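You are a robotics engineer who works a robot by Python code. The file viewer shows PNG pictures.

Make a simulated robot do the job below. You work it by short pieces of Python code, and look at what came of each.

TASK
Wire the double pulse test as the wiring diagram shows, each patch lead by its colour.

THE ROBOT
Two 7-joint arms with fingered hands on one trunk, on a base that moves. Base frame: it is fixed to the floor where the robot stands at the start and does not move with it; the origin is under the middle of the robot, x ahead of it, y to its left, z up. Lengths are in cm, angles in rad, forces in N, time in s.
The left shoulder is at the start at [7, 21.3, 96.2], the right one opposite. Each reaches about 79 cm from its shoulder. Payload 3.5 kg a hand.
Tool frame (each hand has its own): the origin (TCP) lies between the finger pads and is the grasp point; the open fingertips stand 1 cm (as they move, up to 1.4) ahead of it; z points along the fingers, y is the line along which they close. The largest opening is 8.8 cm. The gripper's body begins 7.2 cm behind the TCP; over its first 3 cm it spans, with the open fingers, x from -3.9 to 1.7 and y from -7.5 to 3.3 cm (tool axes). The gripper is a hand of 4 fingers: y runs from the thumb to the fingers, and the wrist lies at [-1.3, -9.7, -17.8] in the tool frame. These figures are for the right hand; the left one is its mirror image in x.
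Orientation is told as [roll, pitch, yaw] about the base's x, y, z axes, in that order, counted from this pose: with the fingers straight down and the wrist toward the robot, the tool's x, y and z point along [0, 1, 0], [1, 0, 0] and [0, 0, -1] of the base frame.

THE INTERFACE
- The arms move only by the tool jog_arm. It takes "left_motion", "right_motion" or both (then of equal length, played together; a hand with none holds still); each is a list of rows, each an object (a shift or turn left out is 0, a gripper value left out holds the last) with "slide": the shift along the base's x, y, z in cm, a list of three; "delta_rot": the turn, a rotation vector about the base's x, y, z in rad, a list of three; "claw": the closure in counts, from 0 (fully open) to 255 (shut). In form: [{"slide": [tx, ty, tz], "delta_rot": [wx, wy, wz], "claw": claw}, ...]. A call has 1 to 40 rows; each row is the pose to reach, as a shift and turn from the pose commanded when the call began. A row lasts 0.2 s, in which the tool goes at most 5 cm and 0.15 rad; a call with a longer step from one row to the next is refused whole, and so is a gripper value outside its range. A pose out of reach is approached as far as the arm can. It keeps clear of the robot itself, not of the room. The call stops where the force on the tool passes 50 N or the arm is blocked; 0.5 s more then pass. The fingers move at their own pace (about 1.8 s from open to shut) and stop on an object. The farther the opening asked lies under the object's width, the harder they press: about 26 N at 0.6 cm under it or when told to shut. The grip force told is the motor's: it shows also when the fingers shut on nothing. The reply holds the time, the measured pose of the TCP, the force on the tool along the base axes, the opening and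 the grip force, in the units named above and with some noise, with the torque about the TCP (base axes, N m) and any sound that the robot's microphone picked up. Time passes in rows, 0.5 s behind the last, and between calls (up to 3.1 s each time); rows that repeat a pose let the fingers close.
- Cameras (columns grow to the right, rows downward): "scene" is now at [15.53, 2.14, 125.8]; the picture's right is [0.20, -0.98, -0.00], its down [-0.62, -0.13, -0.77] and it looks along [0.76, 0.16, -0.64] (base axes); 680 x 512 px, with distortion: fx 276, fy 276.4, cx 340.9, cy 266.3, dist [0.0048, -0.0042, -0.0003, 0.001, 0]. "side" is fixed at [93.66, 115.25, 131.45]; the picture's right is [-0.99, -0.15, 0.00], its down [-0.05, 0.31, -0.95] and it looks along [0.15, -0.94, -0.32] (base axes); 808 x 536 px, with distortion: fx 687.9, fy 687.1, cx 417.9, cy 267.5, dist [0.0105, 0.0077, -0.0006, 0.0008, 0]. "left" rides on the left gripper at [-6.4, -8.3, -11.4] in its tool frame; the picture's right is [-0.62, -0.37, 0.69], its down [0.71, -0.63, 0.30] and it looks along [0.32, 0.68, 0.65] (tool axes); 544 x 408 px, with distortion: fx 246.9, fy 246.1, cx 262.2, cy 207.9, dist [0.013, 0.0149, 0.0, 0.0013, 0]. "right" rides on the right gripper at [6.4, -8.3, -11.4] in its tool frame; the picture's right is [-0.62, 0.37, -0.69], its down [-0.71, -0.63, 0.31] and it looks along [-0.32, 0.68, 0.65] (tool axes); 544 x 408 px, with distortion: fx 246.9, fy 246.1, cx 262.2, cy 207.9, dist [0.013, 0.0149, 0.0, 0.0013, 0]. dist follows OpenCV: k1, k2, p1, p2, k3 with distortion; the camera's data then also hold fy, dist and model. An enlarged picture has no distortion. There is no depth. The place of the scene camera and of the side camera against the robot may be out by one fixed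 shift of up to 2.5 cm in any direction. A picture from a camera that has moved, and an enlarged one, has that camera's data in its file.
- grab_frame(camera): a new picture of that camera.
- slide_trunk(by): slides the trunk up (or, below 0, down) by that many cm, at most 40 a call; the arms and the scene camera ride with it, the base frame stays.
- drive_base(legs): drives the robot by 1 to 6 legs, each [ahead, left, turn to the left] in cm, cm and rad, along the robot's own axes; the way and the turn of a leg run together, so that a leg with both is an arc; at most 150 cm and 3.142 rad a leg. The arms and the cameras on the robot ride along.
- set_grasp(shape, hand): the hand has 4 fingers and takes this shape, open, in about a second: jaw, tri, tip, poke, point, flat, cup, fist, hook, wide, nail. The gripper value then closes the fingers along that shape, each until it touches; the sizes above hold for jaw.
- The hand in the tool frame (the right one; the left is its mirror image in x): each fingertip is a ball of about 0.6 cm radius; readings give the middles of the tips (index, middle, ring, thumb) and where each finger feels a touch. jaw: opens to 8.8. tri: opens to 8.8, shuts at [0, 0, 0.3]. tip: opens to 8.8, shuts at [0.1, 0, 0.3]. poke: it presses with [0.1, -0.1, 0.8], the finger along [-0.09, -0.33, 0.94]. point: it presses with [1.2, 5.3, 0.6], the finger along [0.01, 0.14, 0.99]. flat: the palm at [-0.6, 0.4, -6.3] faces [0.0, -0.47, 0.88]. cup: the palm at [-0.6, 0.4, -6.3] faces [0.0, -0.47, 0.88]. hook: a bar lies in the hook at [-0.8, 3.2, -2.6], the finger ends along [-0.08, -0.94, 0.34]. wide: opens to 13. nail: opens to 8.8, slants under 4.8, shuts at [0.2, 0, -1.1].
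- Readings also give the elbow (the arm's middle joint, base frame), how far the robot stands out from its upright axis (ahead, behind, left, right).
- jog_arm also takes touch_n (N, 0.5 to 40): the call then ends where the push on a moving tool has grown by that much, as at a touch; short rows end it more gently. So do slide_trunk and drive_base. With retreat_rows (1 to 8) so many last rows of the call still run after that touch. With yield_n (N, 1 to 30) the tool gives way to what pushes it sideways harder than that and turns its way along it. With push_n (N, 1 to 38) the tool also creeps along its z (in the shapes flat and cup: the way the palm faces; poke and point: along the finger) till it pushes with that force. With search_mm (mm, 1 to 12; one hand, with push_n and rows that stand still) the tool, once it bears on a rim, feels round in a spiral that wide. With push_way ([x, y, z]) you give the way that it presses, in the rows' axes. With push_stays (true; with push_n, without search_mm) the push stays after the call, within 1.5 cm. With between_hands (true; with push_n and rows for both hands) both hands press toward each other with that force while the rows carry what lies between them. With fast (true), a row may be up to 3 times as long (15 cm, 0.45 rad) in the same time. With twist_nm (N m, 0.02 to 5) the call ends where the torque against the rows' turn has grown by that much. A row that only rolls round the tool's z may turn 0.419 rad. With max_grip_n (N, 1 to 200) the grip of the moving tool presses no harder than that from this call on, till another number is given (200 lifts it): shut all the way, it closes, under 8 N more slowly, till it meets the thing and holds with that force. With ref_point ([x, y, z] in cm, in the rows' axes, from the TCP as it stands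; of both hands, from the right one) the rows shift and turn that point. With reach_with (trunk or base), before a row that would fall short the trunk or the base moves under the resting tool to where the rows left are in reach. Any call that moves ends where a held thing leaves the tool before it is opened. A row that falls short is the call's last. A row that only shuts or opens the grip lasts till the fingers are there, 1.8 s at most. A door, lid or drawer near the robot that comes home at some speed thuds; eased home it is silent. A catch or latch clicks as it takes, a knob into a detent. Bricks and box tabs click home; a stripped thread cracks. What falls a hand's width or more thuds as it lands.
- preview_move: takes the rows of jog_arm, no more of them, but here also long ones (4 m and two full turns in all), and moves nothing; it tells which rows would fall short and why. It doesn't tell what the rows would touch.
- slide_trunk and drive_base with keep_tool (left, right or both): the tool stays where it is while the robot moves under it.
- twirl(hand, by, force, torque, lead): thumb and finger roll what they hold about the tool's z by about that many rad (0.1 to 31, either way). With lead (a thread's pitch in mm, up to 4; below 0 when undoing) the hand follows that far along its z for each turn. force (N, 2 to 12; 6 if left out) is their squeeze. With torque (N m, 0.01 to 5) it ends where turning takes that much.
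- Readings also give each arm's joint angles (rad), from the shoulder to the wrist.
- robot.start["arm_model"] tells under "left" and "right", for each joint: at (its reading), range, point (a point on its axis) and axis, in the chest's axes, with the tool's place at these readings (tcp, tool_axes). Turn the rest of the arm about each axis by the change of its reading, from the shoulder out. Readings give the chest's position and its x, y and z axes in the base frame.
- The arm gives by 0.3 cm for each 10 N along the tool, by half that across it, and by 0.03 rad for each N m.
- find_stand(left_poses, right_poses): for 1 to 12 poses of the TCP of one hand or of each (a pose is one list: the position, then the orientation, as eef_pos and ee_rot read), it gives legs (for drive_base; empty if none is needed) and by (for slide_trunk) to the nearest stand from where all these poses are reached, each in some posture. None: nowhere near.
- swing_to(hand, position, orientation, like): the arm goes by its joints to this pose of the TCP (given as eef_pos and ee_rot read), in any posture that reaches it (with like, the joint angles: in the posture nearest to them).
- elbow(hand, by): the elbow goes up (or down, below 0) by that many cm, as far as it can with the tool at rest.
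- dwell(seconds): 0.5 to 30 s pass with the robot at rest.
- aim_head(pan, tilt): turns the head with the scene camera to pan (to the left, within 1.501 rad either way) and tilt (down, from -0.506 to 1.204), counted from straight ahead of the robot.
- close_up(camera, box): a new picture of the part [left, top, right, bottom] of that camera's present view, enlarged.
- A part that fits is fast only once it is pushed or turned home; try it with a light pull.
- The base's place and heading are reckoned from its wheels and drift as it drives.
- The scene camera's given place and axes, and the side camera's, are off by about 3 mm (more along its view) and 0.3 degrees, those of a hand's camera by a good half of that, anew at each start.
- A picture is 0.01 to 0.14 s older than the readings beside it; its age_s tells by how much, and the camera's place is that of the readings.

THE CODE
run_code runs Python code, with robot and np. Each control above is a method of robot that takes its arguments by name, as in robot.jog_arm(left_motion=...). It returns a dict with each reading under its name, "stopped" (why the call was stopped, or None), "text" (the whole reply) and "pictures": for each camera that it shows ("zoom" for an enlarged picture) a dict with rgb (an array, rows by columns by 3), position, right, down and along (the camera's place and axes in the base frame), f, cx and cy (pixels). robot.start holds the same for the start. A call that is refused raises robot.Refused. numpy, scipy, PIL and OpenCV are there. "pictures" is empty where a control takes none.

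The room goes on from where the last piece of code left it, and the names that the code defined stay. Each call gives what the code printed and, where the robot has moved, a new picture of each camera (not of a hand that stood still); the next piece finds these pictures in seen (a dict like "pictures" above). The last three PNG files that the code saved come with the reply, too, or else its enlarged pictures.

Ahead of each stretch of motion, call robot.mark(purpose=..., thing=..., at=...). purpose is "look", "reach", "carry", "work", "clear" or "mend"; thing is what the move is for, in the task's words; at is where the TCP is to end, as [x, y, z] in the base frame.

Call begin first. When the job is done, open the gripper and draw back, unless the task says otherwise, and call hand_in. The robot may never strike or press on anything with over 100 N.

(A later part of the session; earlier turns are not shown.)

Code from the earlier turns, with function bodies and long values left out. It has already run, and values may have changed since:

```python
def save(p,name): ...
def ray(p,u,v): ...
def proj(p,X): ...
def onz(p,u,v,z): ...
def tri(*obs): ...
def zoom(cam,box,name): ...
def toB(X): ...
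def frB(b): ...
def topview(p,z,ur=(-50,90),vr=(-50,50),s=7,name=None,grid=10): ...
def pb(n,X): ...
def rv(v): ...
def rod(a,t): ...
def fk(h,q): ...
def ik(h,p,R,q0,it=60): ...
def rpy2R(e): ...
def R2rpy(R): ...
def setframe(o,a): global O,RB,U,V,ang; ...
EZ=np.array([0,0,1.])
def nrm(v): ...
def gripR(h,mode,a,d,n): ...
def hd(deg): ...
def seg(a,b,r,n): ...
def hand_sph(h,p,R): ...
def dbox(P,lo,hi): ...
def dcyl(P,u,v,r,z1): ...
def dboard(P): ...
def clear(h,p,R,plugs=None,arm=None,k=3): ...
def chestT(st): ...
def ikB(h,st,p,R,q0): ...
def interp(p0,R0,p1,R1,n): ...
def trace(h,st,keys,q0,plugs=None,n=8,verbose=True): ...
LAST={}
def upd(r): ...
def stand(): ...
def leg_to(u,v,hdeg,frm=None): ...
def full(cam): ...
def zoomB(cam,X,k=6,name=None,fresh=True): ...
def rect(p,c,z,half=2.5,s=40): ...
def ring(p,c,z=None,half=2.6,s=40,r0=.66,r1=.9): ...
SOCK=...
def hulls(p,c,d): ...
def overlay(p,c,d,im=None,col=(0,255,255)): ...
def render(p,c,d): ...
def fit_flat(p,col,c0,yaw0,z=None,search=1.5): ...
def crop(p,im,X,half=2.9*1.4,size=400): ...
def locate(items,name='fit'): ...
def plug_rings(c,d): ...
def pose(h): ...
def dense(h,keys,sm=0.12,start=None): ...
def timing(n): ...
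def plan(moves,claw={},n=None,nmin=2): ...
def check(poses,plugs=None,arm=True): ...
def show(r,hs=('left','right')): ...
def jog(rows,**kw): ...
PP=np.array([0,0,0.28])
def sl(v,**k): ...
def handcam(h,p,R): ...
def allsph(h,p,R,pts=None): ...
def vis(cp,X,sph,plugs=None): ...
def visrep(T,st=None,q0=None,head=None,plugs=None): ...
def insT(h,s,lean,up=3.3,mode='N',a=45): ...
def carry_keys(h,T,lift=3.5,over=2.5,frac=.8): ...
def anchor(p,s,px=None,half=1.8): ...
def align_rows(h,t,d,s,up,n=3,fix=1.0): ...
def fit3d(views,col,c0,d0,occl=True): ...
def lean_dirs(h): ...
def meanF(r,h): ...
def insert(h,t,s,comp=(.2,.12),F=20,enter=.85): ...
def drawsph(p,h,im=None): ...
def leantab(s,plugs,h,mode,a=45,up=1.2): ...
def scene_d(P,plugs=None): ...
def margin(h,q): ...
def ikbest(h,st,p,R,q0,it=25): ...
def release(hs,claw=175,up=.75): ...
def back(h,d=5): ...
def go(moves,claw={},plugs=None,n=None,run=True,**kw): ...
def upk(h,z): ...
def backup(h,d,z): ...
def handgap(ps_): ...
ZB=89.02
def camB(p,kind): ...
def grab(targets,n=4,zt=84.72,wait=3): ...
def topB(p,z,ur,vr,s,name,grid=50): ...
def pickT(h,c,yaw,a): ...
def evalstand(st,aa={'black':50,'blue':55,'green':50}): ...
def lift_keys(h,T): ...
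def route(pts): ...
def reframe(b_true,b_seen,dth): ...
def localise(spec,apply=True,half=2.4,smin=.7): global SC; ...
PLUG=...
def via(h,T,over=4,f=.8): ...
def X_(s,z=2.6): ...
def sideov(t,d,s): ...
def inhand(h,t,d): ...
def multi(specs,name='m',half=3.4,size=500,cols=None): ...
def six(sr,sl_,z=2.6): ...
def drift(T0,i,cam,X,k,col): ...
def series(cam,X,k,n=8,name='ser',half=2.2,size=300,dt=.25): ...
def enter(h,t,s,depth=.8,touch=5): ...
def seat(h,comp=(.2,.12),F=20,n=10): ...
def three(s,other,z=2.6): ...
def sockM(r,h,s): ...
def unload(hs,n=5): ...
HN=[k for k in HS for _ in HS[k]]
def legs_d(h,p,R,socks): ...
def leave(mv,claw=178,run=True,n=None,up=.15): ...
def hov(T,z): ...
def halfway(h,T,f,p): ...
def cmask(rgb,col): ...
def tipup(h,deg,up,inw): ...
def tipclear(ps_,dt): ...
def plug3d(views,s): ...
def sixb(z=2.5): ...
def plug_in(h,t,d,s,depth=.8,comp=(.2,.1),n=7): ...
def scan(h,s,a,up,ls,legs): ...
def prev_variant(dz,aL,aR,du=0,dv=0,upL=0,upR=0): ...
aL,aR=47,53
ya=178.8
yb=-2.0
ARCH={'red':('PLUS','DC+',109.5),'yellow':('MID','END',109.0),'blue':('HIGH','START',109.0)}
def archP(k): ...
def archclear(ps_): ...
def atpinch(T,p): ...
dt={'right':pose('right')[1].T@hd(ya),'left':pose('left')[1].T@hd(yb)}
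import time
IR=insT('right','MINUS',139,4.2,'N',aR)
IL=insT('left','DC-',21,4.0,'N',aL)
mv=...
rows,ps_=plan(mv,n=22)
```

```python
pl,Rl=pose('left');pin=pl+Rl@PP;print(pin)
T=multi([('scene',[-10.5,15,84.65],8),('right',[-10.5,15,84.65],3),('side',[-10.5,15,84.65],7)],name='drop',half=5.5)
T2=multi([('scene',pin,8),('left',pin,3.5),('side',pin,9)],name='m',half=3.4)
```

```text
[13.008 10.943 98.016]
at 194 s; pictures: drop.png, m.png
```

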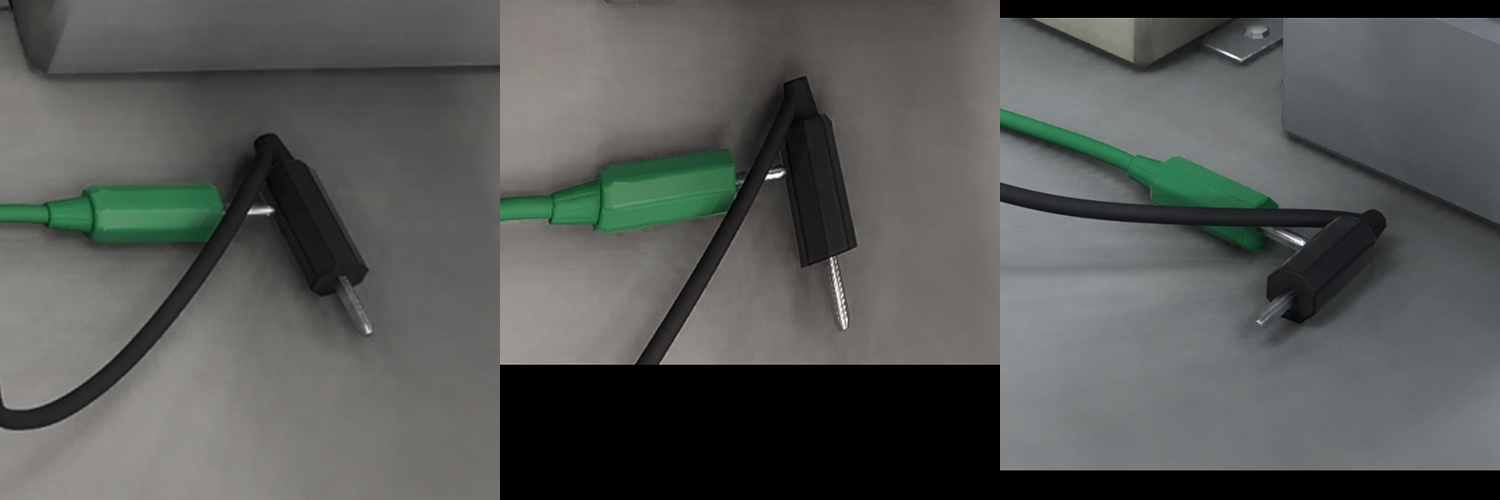

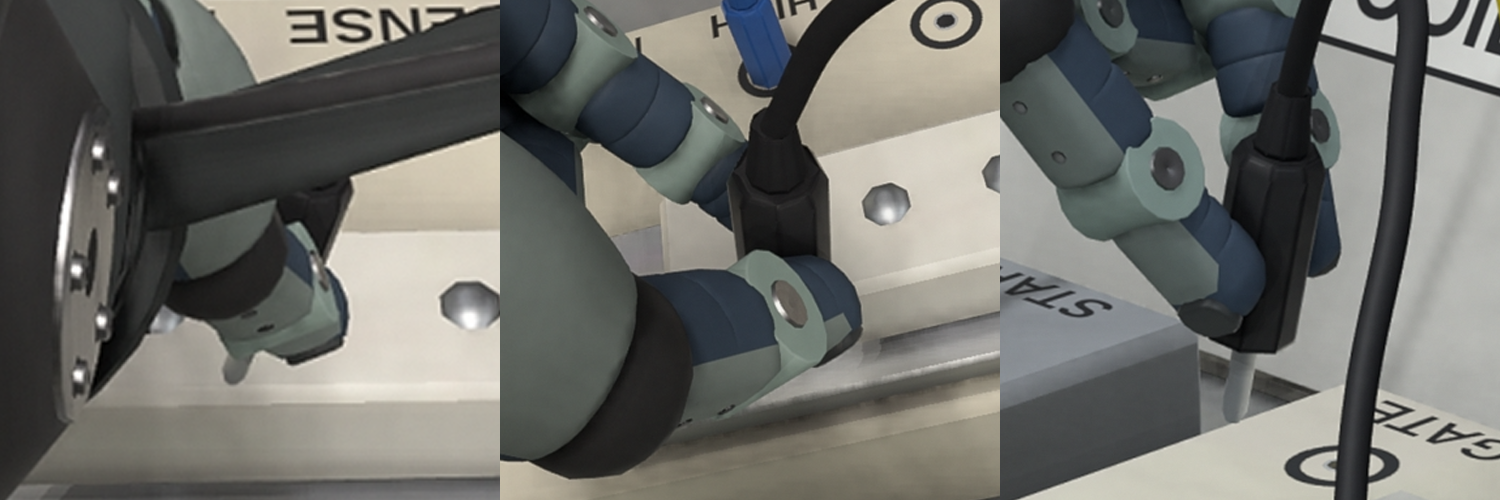

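```python
for i in range(3):
    g=robot.grab_frame(camera='left');print(g['time_s'] if 'time_s' in g else g.keys(),g.get('left_fingertips'),g.get('left_touch'),g.get('left_grip_force'),g.get('left_gripper_width'))
print(g['text'])
```

```text
dict_keys(['stopped', 'text', 'taken', 'pictures']) None None None None
dict_keys(['stopped', 'text', 'taken', 'pictures']) None None None None
dict_keys(['stopped', 'text', 'taken', 'pictures']) None None None None
taken
at 196 s; pictures: none, as the robot has not moved
```

```python
robot.mark(purpose='mend',thing='black patch lead, one plug slipped out',at=[float(x) for x in frB(pose('left')[0])])
r=upd(robot.dwell(seconds=.5));show(r)
T3=multi([('left',pin,3.5),('side',pin,9)],name='m',half=2.4)
```

```text
stopped: None t 196.6
left [12.807 10.903 98.18 ] F [ 0.815 -0.276  0.   ] w 0.35 g 11.4 tips [-0.21, 0.75, 0.43] [-0.03, -1.11, 0.13] elbow [ 37.  35. 131.] q [2.211, 0.03, 0.855, 1.778, 0.712, 0.335, 0.648]
right [-8.674  9.746 99.22 ] F [ 0.153 -0.383 -0.4  ] w 0.0 g 25.6 tips [0.31, -0.5, 0.05] [-0.59, 0.25, 0.04] elbow [-20.  42. 133.] q [2.412, 0.607, 0.517, 1.939, 0.7, 0.326, 0.237]
  > left_mean force: [0.41, -0.32, 0.35]
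  > left_touch: [[-0.08, 0.52, 0.39], -, -, [0.03, -0.71, 0.36]]
  > right_mean force: [0.26, -0.59, 0.26]
at 197 s; pictures: scene, side, m.png
```

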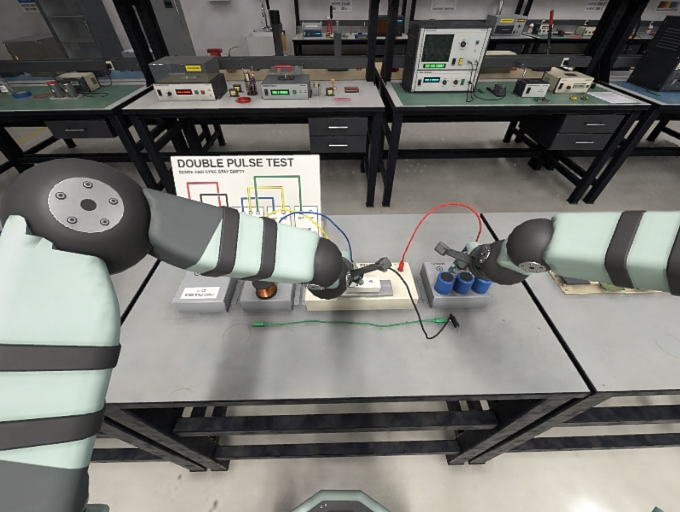

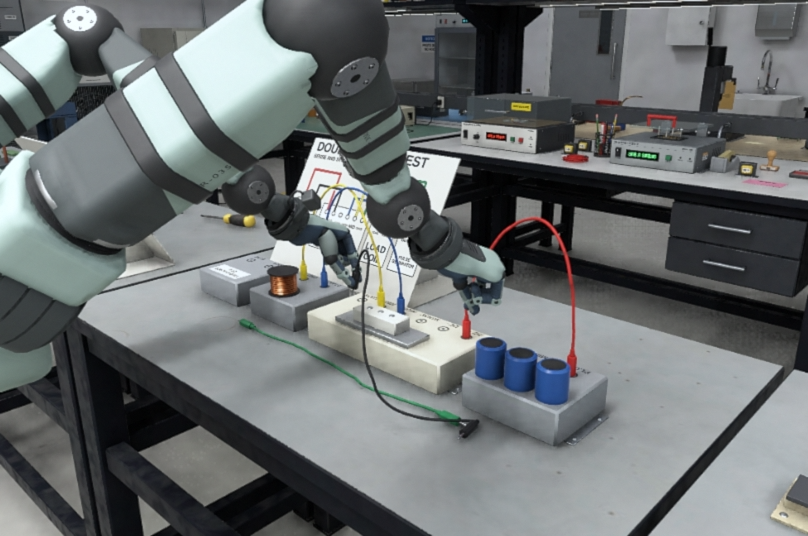

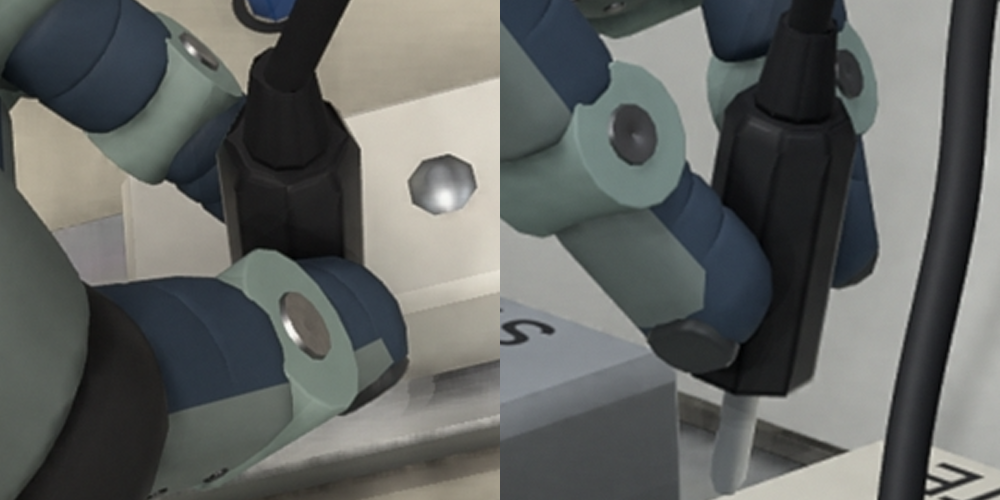

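```python
Rl=pose('left')[1]
mv={'left':[(np.array([17,23,97.5]),Rl),(np.array([27,30.5,92.5]),Rl)]}
robot.mark(purpose='mend',thing='black patch lead: draw the fallen plug clear and straight',at=[float(x) for x in frB([27,30.5,92.5])])
r=go(mv,n=13)
time.sleep(1.5)
T=multi([('scene',[-4,17,84.65],4),('side',[-4,17,84.65],3.5)],name='drop',half=11,size=700)
```

```text
left 13 rows; ik [1, 1, 1, 1, 1, 1, 1, 1, 1, 0, 0, 0, 0] [(6.7, 'idx', 'module', 0), (8.8, 'idx', 'table', 12), (9.4, 'idx', 'hb', 0), (10.7, 'idx', 'plugHIGH', 0)] q [1.74 0.51 1.25 2.51 1.46 0.87 0.94] elbow [ 51.  32. 119.]
['left hand would fall short: row 10, 11, 12, 13 (row 10: joint 4 at its end (1 is at the shoulder); short by 2.4 cm and 0.0 rad; the last pose is in reach with the trunk moved by 10.0 cm; with reach_with the robot looks for a place from which the rows are in reach)']
at 199 s; pictures: scene, side, drop.png
```

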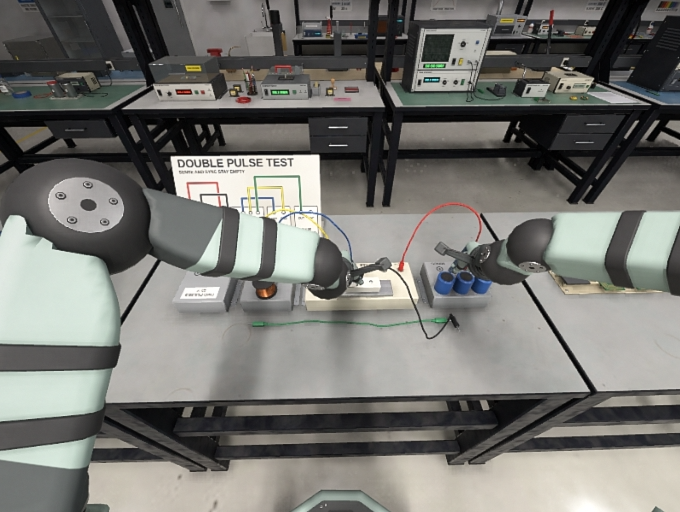

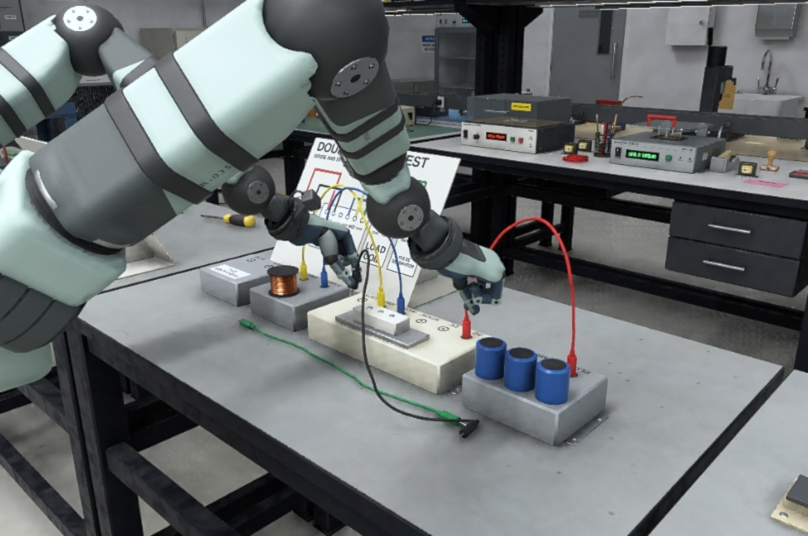

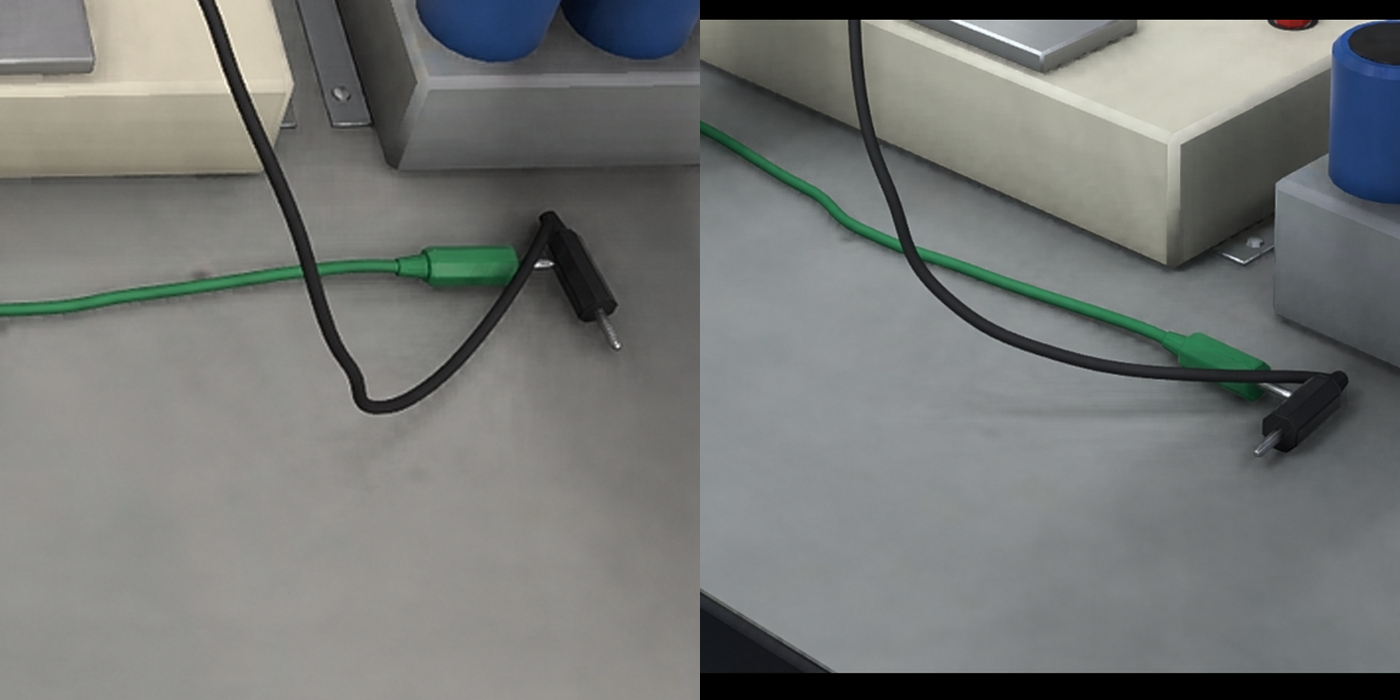

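```python
def tiltR(h,a,lean,t): t=np.radians(t);return gripR(h,'N',a,np.sin(t)*hd(lean)-np.cos(t)*EZ,np.cos(t)*hd(lean)+np.sin(t)*EZ)
for lean,t,p in ((0,0,(27,28,91)),(0,30,(28,28,91)),(10,30,(29,27,90)),(0,20,(29,26,90)),(-10,20,(28,28,90.5)),(5,45,(31,27,90))):
    R1=tiltR('left',aL,lean,t);mv={'left':[halfway('left',(None,R1),.5,(18,22,96.5)),(np.array(p,float),R1)]}
    print(lean,t,p);go(mv,run=False)
```

```text
0 0 (27, 28, 91)
left 8 rows; ik ok [(6.5, 'ring', 'table', 7), (6.7, 'idx', 'module', 0), (9.3, 'idx', 'hb', 0), (11.0, 'idx', 'plugHIGH', 0)] q [ 1.98  1.03  0.51  2.46 -0.13  0.59 -0.63] elbow [ 64.  43. 120.]
['every row is in reach']
0 30 (28, 28, 91)
left 8 rows; ik ok [(6.7, 'idx', 'module', 0), (7.2, 'idx', 'table', 7), (9.3, 'idx', 'hb', 0), (11.1, 'idx', 'plugHIGH', 0)] q [2.28 0.36 0.65 2.51 0.68 0.69 0.34] elbow [ 48.  36. 132.]
['every row is in reach']
10 30 (29, 27, 90)
left 8 rows; ik ok [(6.2, 'idx', 'table', 7), (6.7, 'idx', 'module', 0), (9.3, 'idx', 'hb', 0), (11.1, 'idx', 'plugHIGH', 0)] q [2.24 0.23 0.66 2.48 0.83 0.7  0.67] elbow [ 44.  35. 132.]
['every row is in reach']
0 20 (29, 26, 90)
left 8 rows; ik ok [(6.2, 'idx', 'table', 7), (6.7, 'idx', 'module', 0), (9.3, 'idx', 'hb', 0), (11.1, 'idx', 'plugHIGH', 0)] q [ 2.18  0.7   0.55  2.44  0.34  0.69 -0.17] elbow [ 57.  38. 127.]
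['every row is in reach']
-10 20 (28, 28, 90.5)
left 8 rows; ik ok [(6.7, 'idx', 'module', 0), (6.7, 'idx', 'table', 7), (9.3, 'idx', 'hb', 0), (11.1, 'idx', 'plugHIGH', 0)] q [ 2.2   0.76  0.53  2.46  0.25  0.59 -0.41] elbow [ 59.  40. 127.]
['every row is in reach']
5 45 (31, 27, 90)
left 8 rows; ik ok [(6.2, 'idx', 'table', 7), (6.8, 'idx', 'module', 0), (9.3, 'idx', 'hb', 0), (11.2, 'idx', 'plugHIGH', 0)] q [2.29 0.09 0.67 2.44 0.93 0.52 0.63] elbow [ 40.  36. 134.]
['every row is in reach']
at 203 s; pictures: scene, side
```

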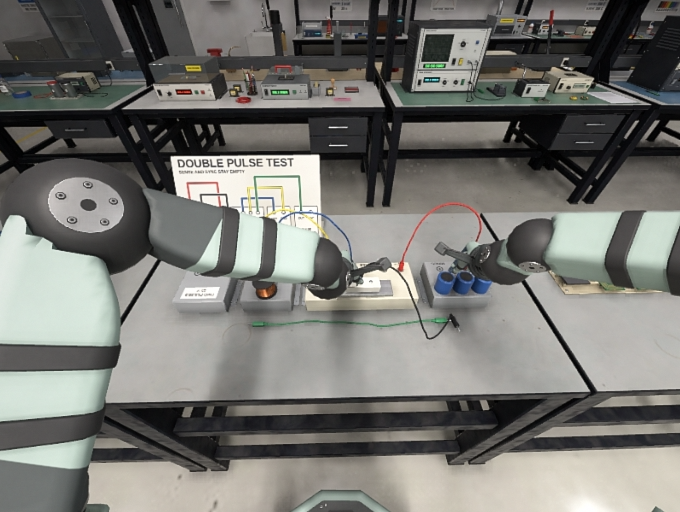

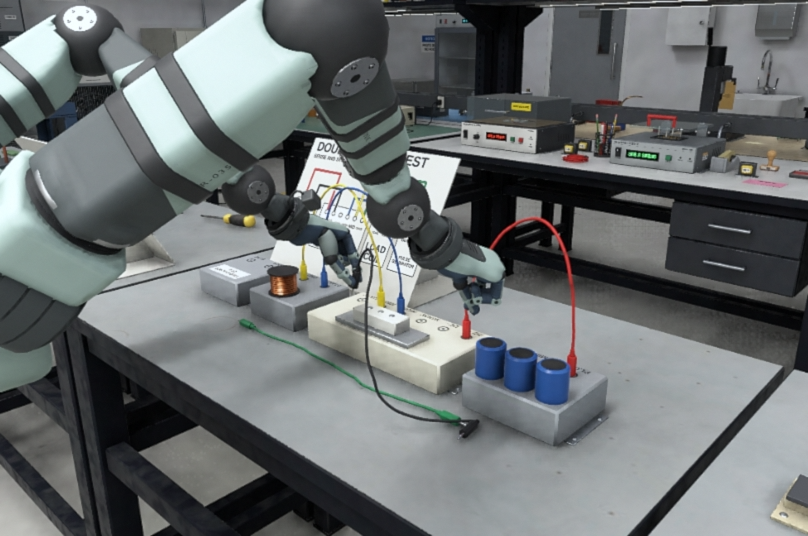

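```python
R1=tiltR('left',aL,2,32);p1=np.array([29,28,89.5])
mv={'left':[halfway('left',(None,R1),.5,(18,22.5,96)),(p1,R1)]}
robot.mark(purpose='mend',thing='black patch lead: draw the fallen plug clear and straight',at=[float(x) for x in frB(p1)])
r=go(mv,n=13)
time.sleep(1.0)
T=multi([('scene',[-4,17,84.65],4),('side',[-4,17,84.65],3.5)],name='drop',half=11,size=700)
pl,Rl=pose('left');pin=pl+Rl@PP
T3=multi([('scene',pin,8),('left',pin,3.5),('side',pin,9)],name='m',half=3.4)
```

```text
left 13 rows; ik ok [(5.7, 'idx', 'table', 12), (6.6, 'idx', 'module', 0), (9.1, 'idx', 'hb', 1), (10.6, 'idx', 'plugHIGH', 0)] q [2.23 0.3  0.63 2.5  0.73 0.73 0.42] elbow [ 46.  35. 132.]
['every row is in reach']
stopped: None t 206.1
left [29.063 28.014 89.41 ] F [-0.941 -0.062 -0.2  ] w 0.46 g 11.9 tips [-0.08, 0.89, 0.41] [0.04, -0.99, 0.26] elbow [ 47.  36. 132.] q [2.25, 0.335, 0.613, 2.512, 0.712, 0.74, 0.391]
  > left_touch: [[-0.07, 0.56, 0.4], -, -, [-0.04, -0.61, 0.21]]
  > left joints allow a turn about the tool's z of: [0.0, -3.491]
at 208 s; pictures: scene, left, side, drop.png, m.png
```

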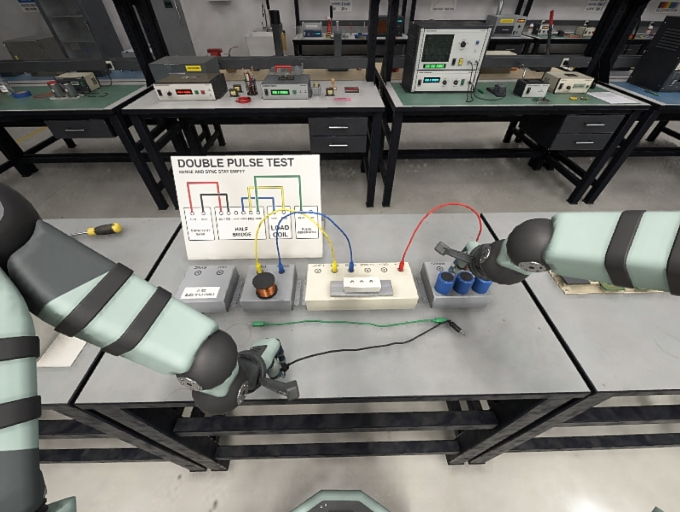

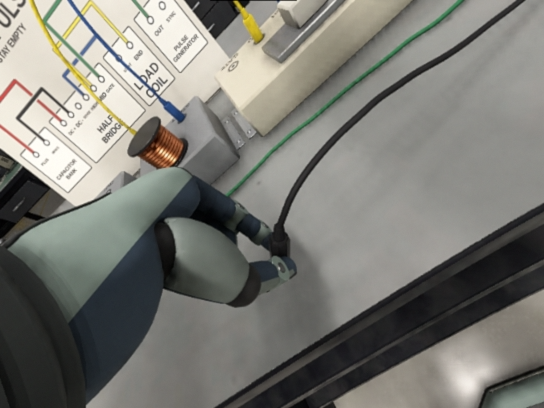

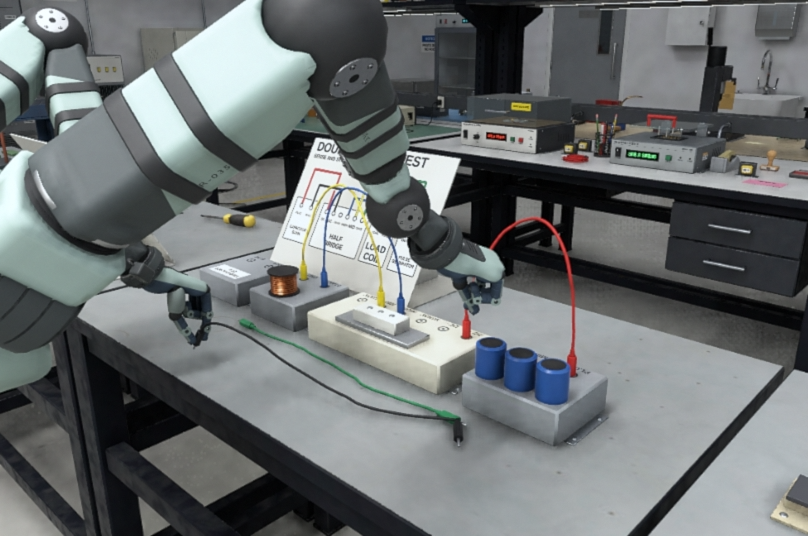

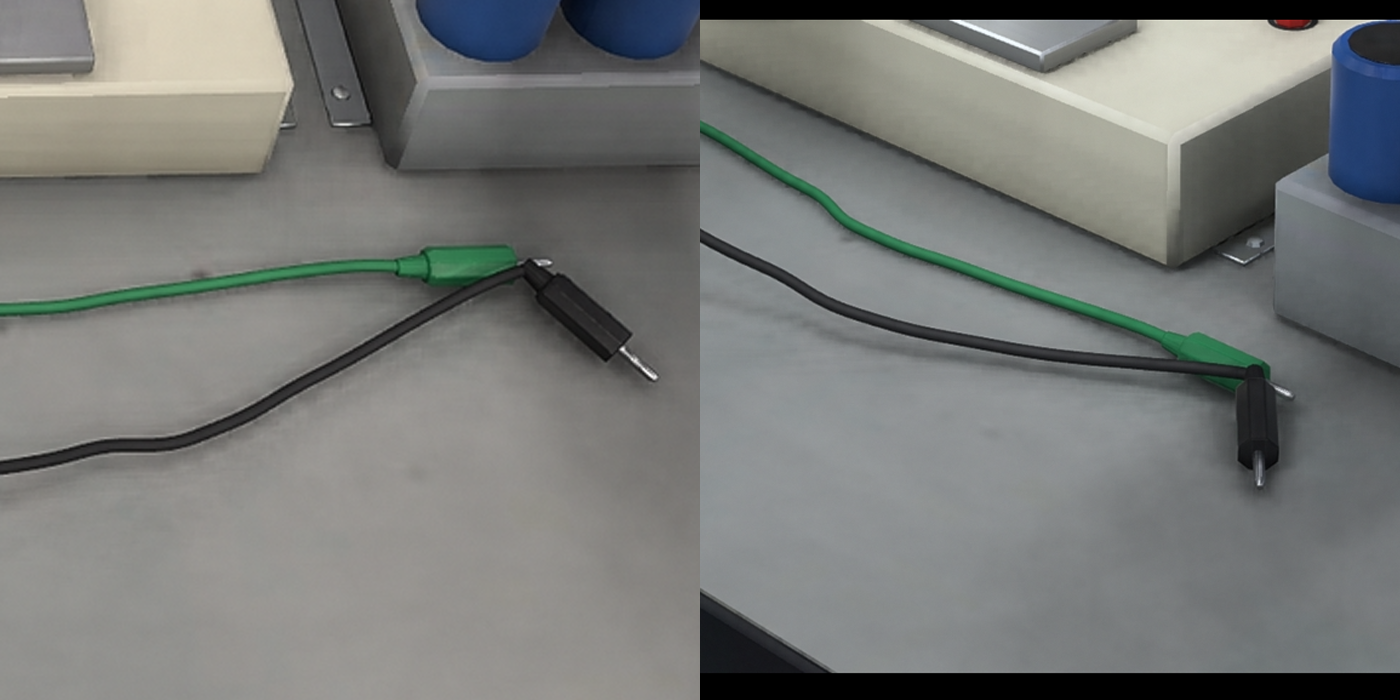

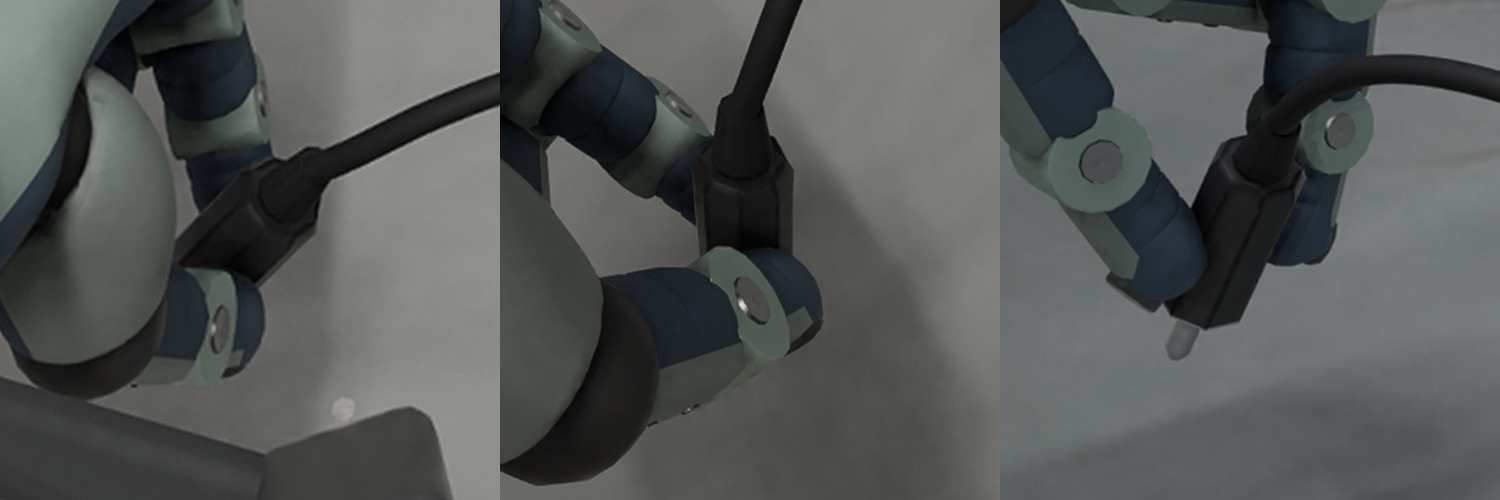

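```python
done=False
for lean,t,p in ((2,32,(39.5,29.5,89.5)),(0,45,(40,29,88.5)),(-5,60,(40.5,29,88)),(-10,20,(39,29,89.5)),(0,70,(41,28,87.5))):
    R1=tiltR('left',aL,lean,t);mv={'left':[(np.array(p,float),R1)]};rows,ps_=plan(mv,n=8)
    tx=robot.preview_move(**rows)['text'].split('\n')[0];print(lean,t,p,tx[:150])
    if tx.startswith('every row'):
        robot.mark(purpose='mend',thing='black patch lead: draw the fallen plug clear and straight',at=[float(x) for x in frB(p)])
        r=go(mv,n=8);done=True;break
if done:
    time.sleep(1.0)
    T=multi([('scene',[-4,17,84.65],4),('side',[-4,17,84.65],3.5)],name='drop',half=11,size=700)
```

```text
2 32 (39.5, 29.5, 89.5) left hand would fall short: row 2, 3, 4, 5, 6, 7, 8 (row 2: joint 4 at its end (1 is at the shoulder); short by 1.1 cm and 0.0 rad; the last pose is i
0 45 (40, 29, 88.5) left hand would fall short: row 3, 4, 5, 6, 7, 8 (row 3: joint 4 at its end (1 is at the shoulder); short by 1.9 cm and 0.035 rad; the last pose is in
-5 60 (40.5, 29, 88) left hand would fall short: row 3, 4, 5, 6, 7, 8 (row 3: joint 4 at its end (1 is at the shoulder); short by 2.0 cm and 0.087 rad; the last pose is in
-10 20 (39, 29, 89.5) left hand would fall short: row 3 (row 3: joint 4 at its end (1 is at the shoulder); short by 1.7 cm and 0.052 rad; another posture of the arm reaches
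0 70 (41, 28, 87.5) every row is in reach
left 8 rows; ik ok [(3.5, 'idx', 'table', 7), (14.4, 'mid', 'coilbox', 5), (15.4, 'mid', 'coil', 3), (15.4, 'ring', 'pg', 7)] q [ 2.18 -0.11  0.46  2.45  1.09  0.56  0.6 ] elbow [ 35.  34. 130.]
['every row is in reach']
stopped: None t 213.7
left [41.096 27.866 87.58 ] F [0.  0.  0.9] w 0.46 g 11.7 tips [-0.08, 0.89, 0.41] [-0.06, -1.03, 0.2] elbow [ 35.  34. 130.] q [2.18, -0.091, 0.449, 2.464, 1.098, 0.581, 0.611]
  > left_touch: [[-0.15, 0.63, 0.37], -, -, [-0.08, -0.55, 0.23]]
  > left joints allow a turn about the tool's z of: [0.175, -3.316]
at 215 s; pictures: scene, left, side, drop.png
```

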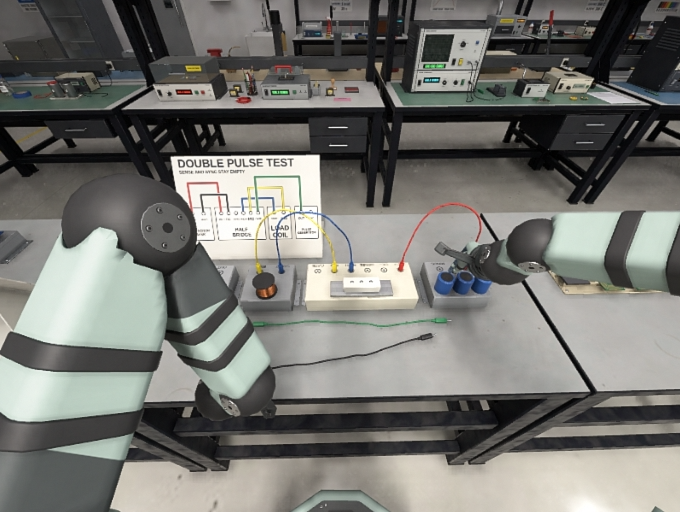

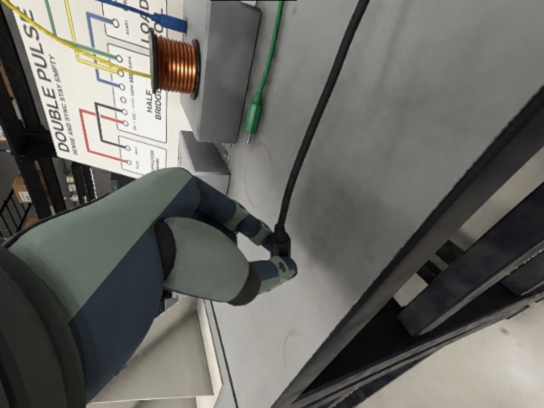

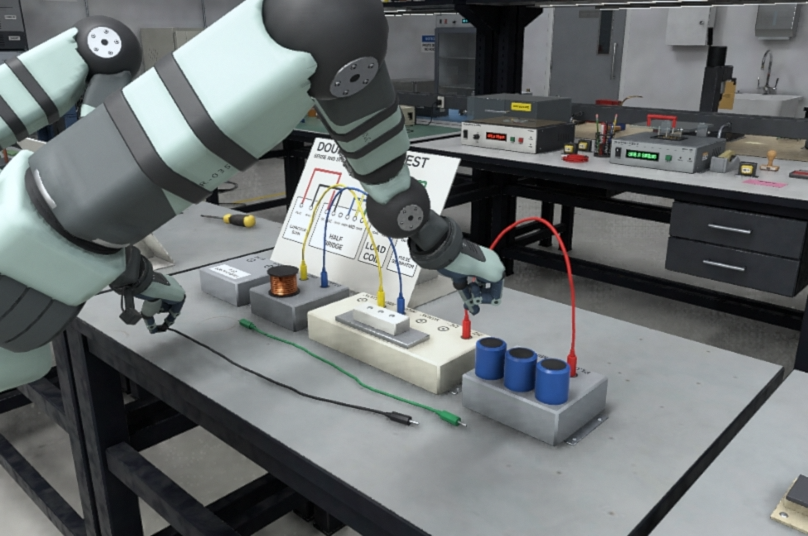

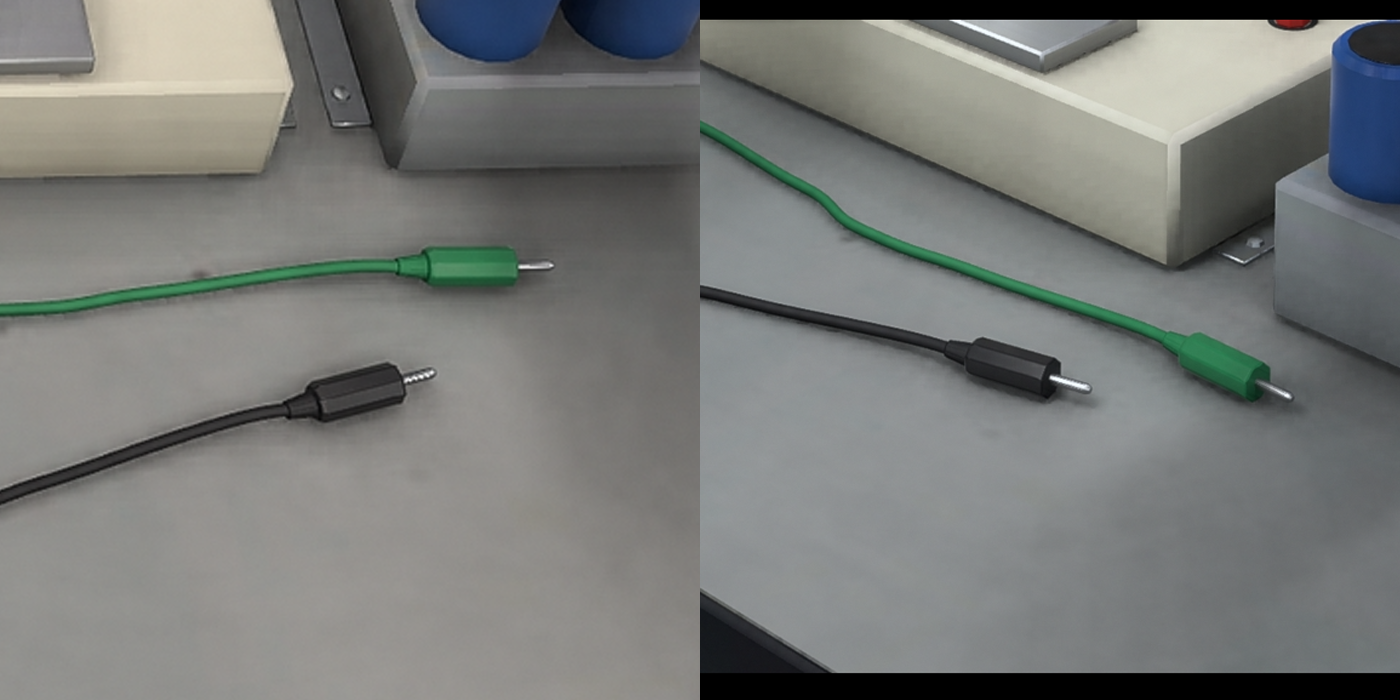

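```python
o=locate([('scene','black',(-3.8,18.4),196),('side','black',(-3.8,18.4),196,8),('scene','green',PLUG['green'][0],180),('side','green',PLUG['green'][0],180,8)])
```

```text
scene black [-3.733 18.519 84.65 ] 193.8 0.8
side black [-3.81  18.609 84.65 ] 195.2 0.77
scene green [-8.519 14.032 84.65 ] 178.7 0.94
side green [-8.582 14.047 84.65 ] 179.0 0.88
at 219 s; pictures: fit.png
```

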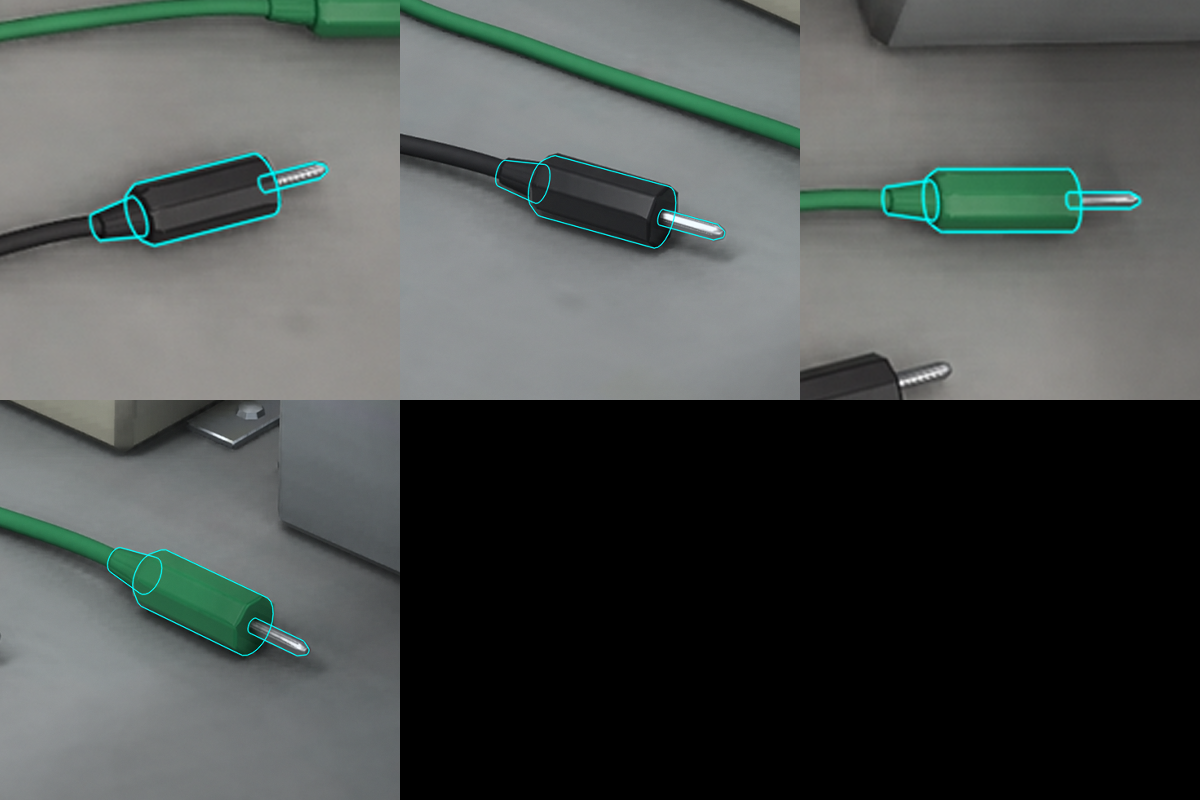

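```python
def grab2(targets,n=4,zt=84.66,wait=4,N=16):
    G={h:np.array([g[0],g[1],zt]) for h,(g,R_) in targets.items()}
    rows,ps_=plan({h:[(G[h]-R_@PP,R_)] for h,(g,R_) in targets.items()},n=n);check(ps_)
    r=jog(rows,touch_n=8)
    if r['stopped']: return r
    mv={}
    for h in targets:
        p_,R_=pose(h);e=G[h]-(p_+R_@PP);F=(RB.T@np.array(r[h+'_wrist_force']))[2];e[:2]*=.6;e[2]=min(0,e[2]) if F<1.5 else 0;print(h,'corr',e)
        mv[h+'_motion']=[sl(e)]+[sl(e,claw=255) for _ in range(wait)]
    r=jog(mv,max_grip_n=N)
    for h in targets:p_,R_=pose(h);print(h,'pinch',p_+R_@PP)
    return r
A_=(-3.77,18.58);ya=194.5;aR=52
TR_=pickT('right',A_,ya,aR);gR=np.array(A_)-.08*hd(ya)[:2];TR_=(np.array([gR[0],gR[1],84.66])-TR_[1]@PP,TR_[1])
mv={'right':[halfway('right',TR_,.45,(-7,16,97)),hov(TR_,2.0)]}
rows,ps_=plan(mv,n=None);print(len(ps_['right']),handgap({'right':ps_['right'],'left':[pose('left')]*len(ps_['right'])}).min())
robot.mark(purpose='mend',thing='black patch lead: pick the fallen plug up again',at=[float(x) for x in frB(TR_[0])])
r=go(mv,claw={'right':178},n=len(ps_['right'])+1)
if r is not None and not r['stopped']:
    print('pinch',pose('right')[0]+pose('right')[1]@PP)
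    T=multi([('right',[A_[0],A_[1],85.2],4),('side',[A_[0],A_[1],85.2],9)])
```

```text
13 18.2
right 14 rows; ik ok [(2.5, 'idx', 'table', 13), (5.3, 'mid', 'hb', 11), (5.6, 'idx', 'caps', 2), (6.5, 'idx', 'capbox', 9)] q [ 1.97 -0.29  0.42  2.01  1.26  0.53  0.15] elbow [  6.  33. 124.]
['every row is in reach']
stopped: None t 222.3
right [-3.382 18.656 86.88 ] F [ 0.175 -0.243  0.4  ] w 2.35 g 0.0 tips [0.0, 1.96, 0.24] [0.04, -2.02, 0.27] elbow [  6.  34. 124.] q [1.991, -0.307, 0.428, 2.014, 1.255, 0.518, 0.148]
  > left_touch: [[-0.34, 0.53, 0.39], -, -, [0.23, -0.64, 0.25]]
  > right joints allow a turn about the tool's z of: [0.175, -2.269]
pinch [-3.595 18.6   86.707]
at 222 s; pictures: scene, right, side, m.png
```

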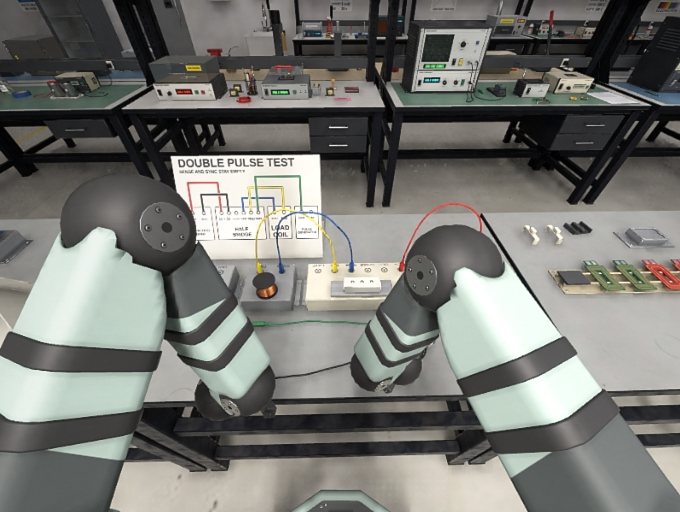

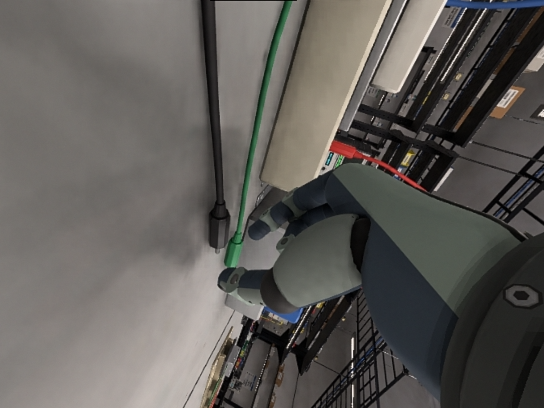

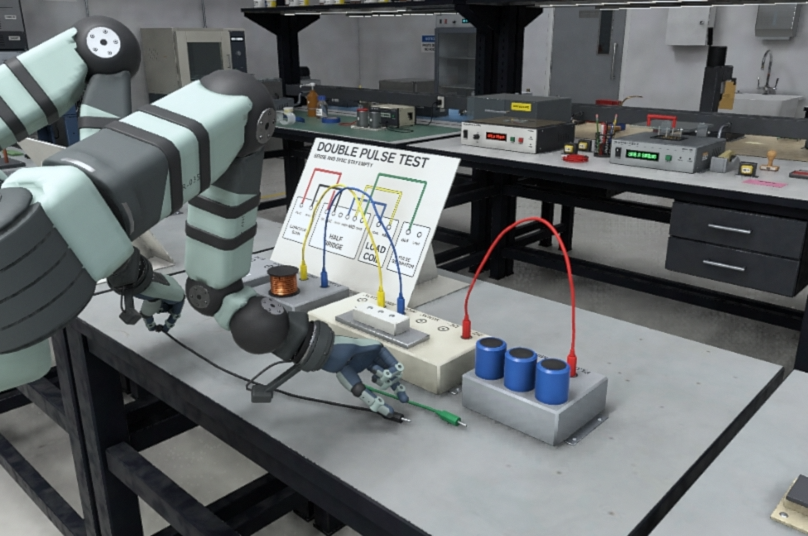

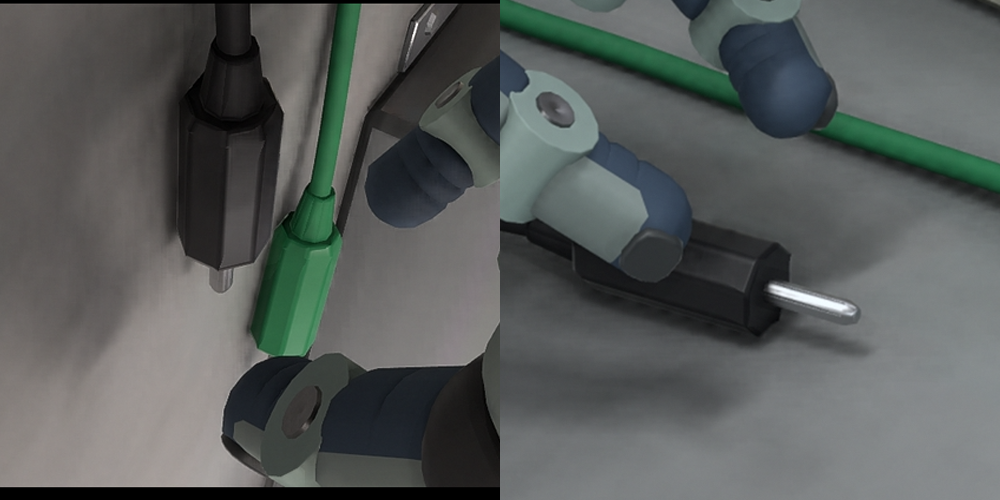

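```python
p_,R_=pose('right');tp=LAST['right_fingertips']
for k in (0,3): X=p_+R_@np.array(tp[k]);print(X,[proj(t,X).round() for t in T])
print([proj(t,np.array([A_[0],A_[1],84.65])+hd(ya)*s).round() for t in T for s in (-1.4,0,1.4,2.8)])
print(LAST['left_fingertips'],LAST['left_grip_force'],LAST['left_gripper_width'])
pl,Rl=pose('left');pin=pl+Rl@PP
T3=multi([('scene',pin,8),('left',pin,3.5),('side',pin,9)],name='m',half=3.4)
```

```text
[-3.06  16.714 86.726] [array([411., 183.]), array([306.,  83.])]
[-4.084 20.56  86.688] [array([281., 410.]), array([163., 217.])]
[array([218., 170.]), array([214., 234.]), array([211., 291.]), array([208., 341.]), array([161., 260.]), array([250., 286.]), array([340., 311.]), array([432., 337.])]
[[-0.48, 0.75, 0.41], [0.62, -0.24, -5.0], [2.12, -0.3, -5.54], [0.34, -0.94, 0.16]] 12.0 0.42
at 222 s; pictures: m.png
```

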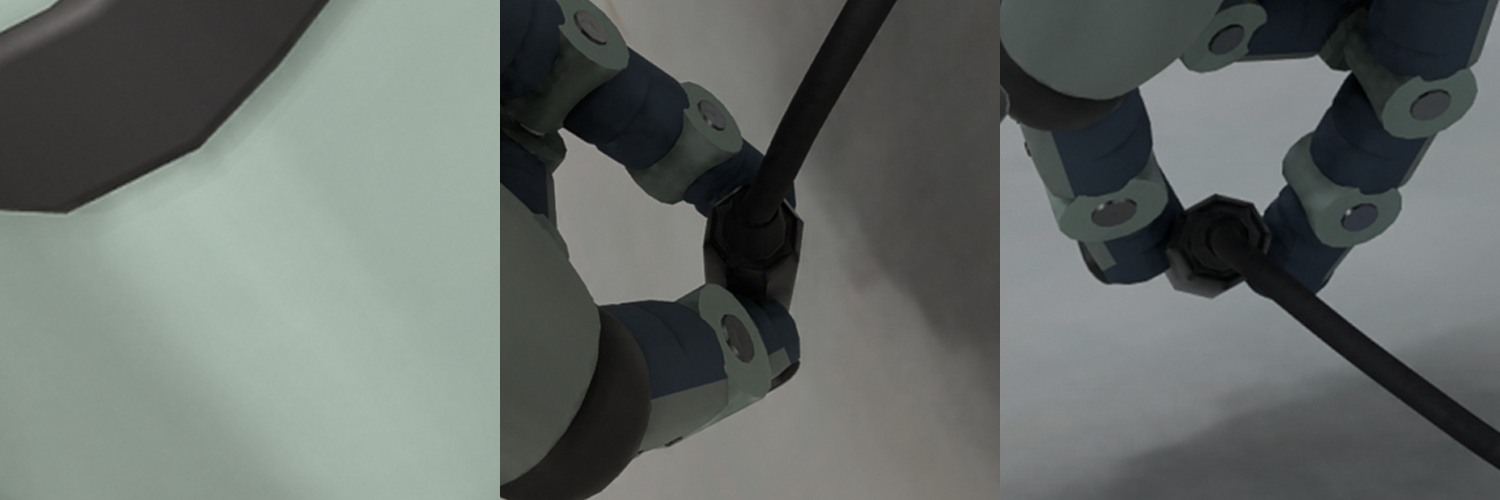

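```python
robot.mark(purpose='mend',thing='black patch lead: ease the left pinch so that the plug sits straight',at=[float(x) for x in frB(pose('left')[0])])
r=jog({'left_motion':[sl([0,0,0],claw=255) for _ in range(5)]},max_grip_n=5)
time.sleep(3)
T3=multi([('left',pin,3.5),('side',pin,9),('right',[A_[0],A_[1],85.2],4),('side',[A_[0],A_[1],85.2],9)],name='m',half=3.4)
```

```text
stopped: None t 224.2
left [41.107 27.886 87.55 ] F [-0.419  0.068  0.5  ] w 0.59 g 2.9 tips [-0.03, 0.97, 0.38] [-0.09, -1.25, 0.19] elbow [ 34.  34. 130.] q [2.183, -0.091, 0.452, 2.466, 1.098, 0.578, 0.609]
  > left_mean force: [0.16, -0.07, 0.04]
  > left_touch: [[-0.09, 0.52, 0.46], -, -, [0.05, -0.73, 0.25]]
  > right_mean force: [-0.07, -0.31, 0.03]
  > left joints allow a turn about the tool's z of: [0.175, -0.873]
at 224 s; pictures: scene, side, m.png
```

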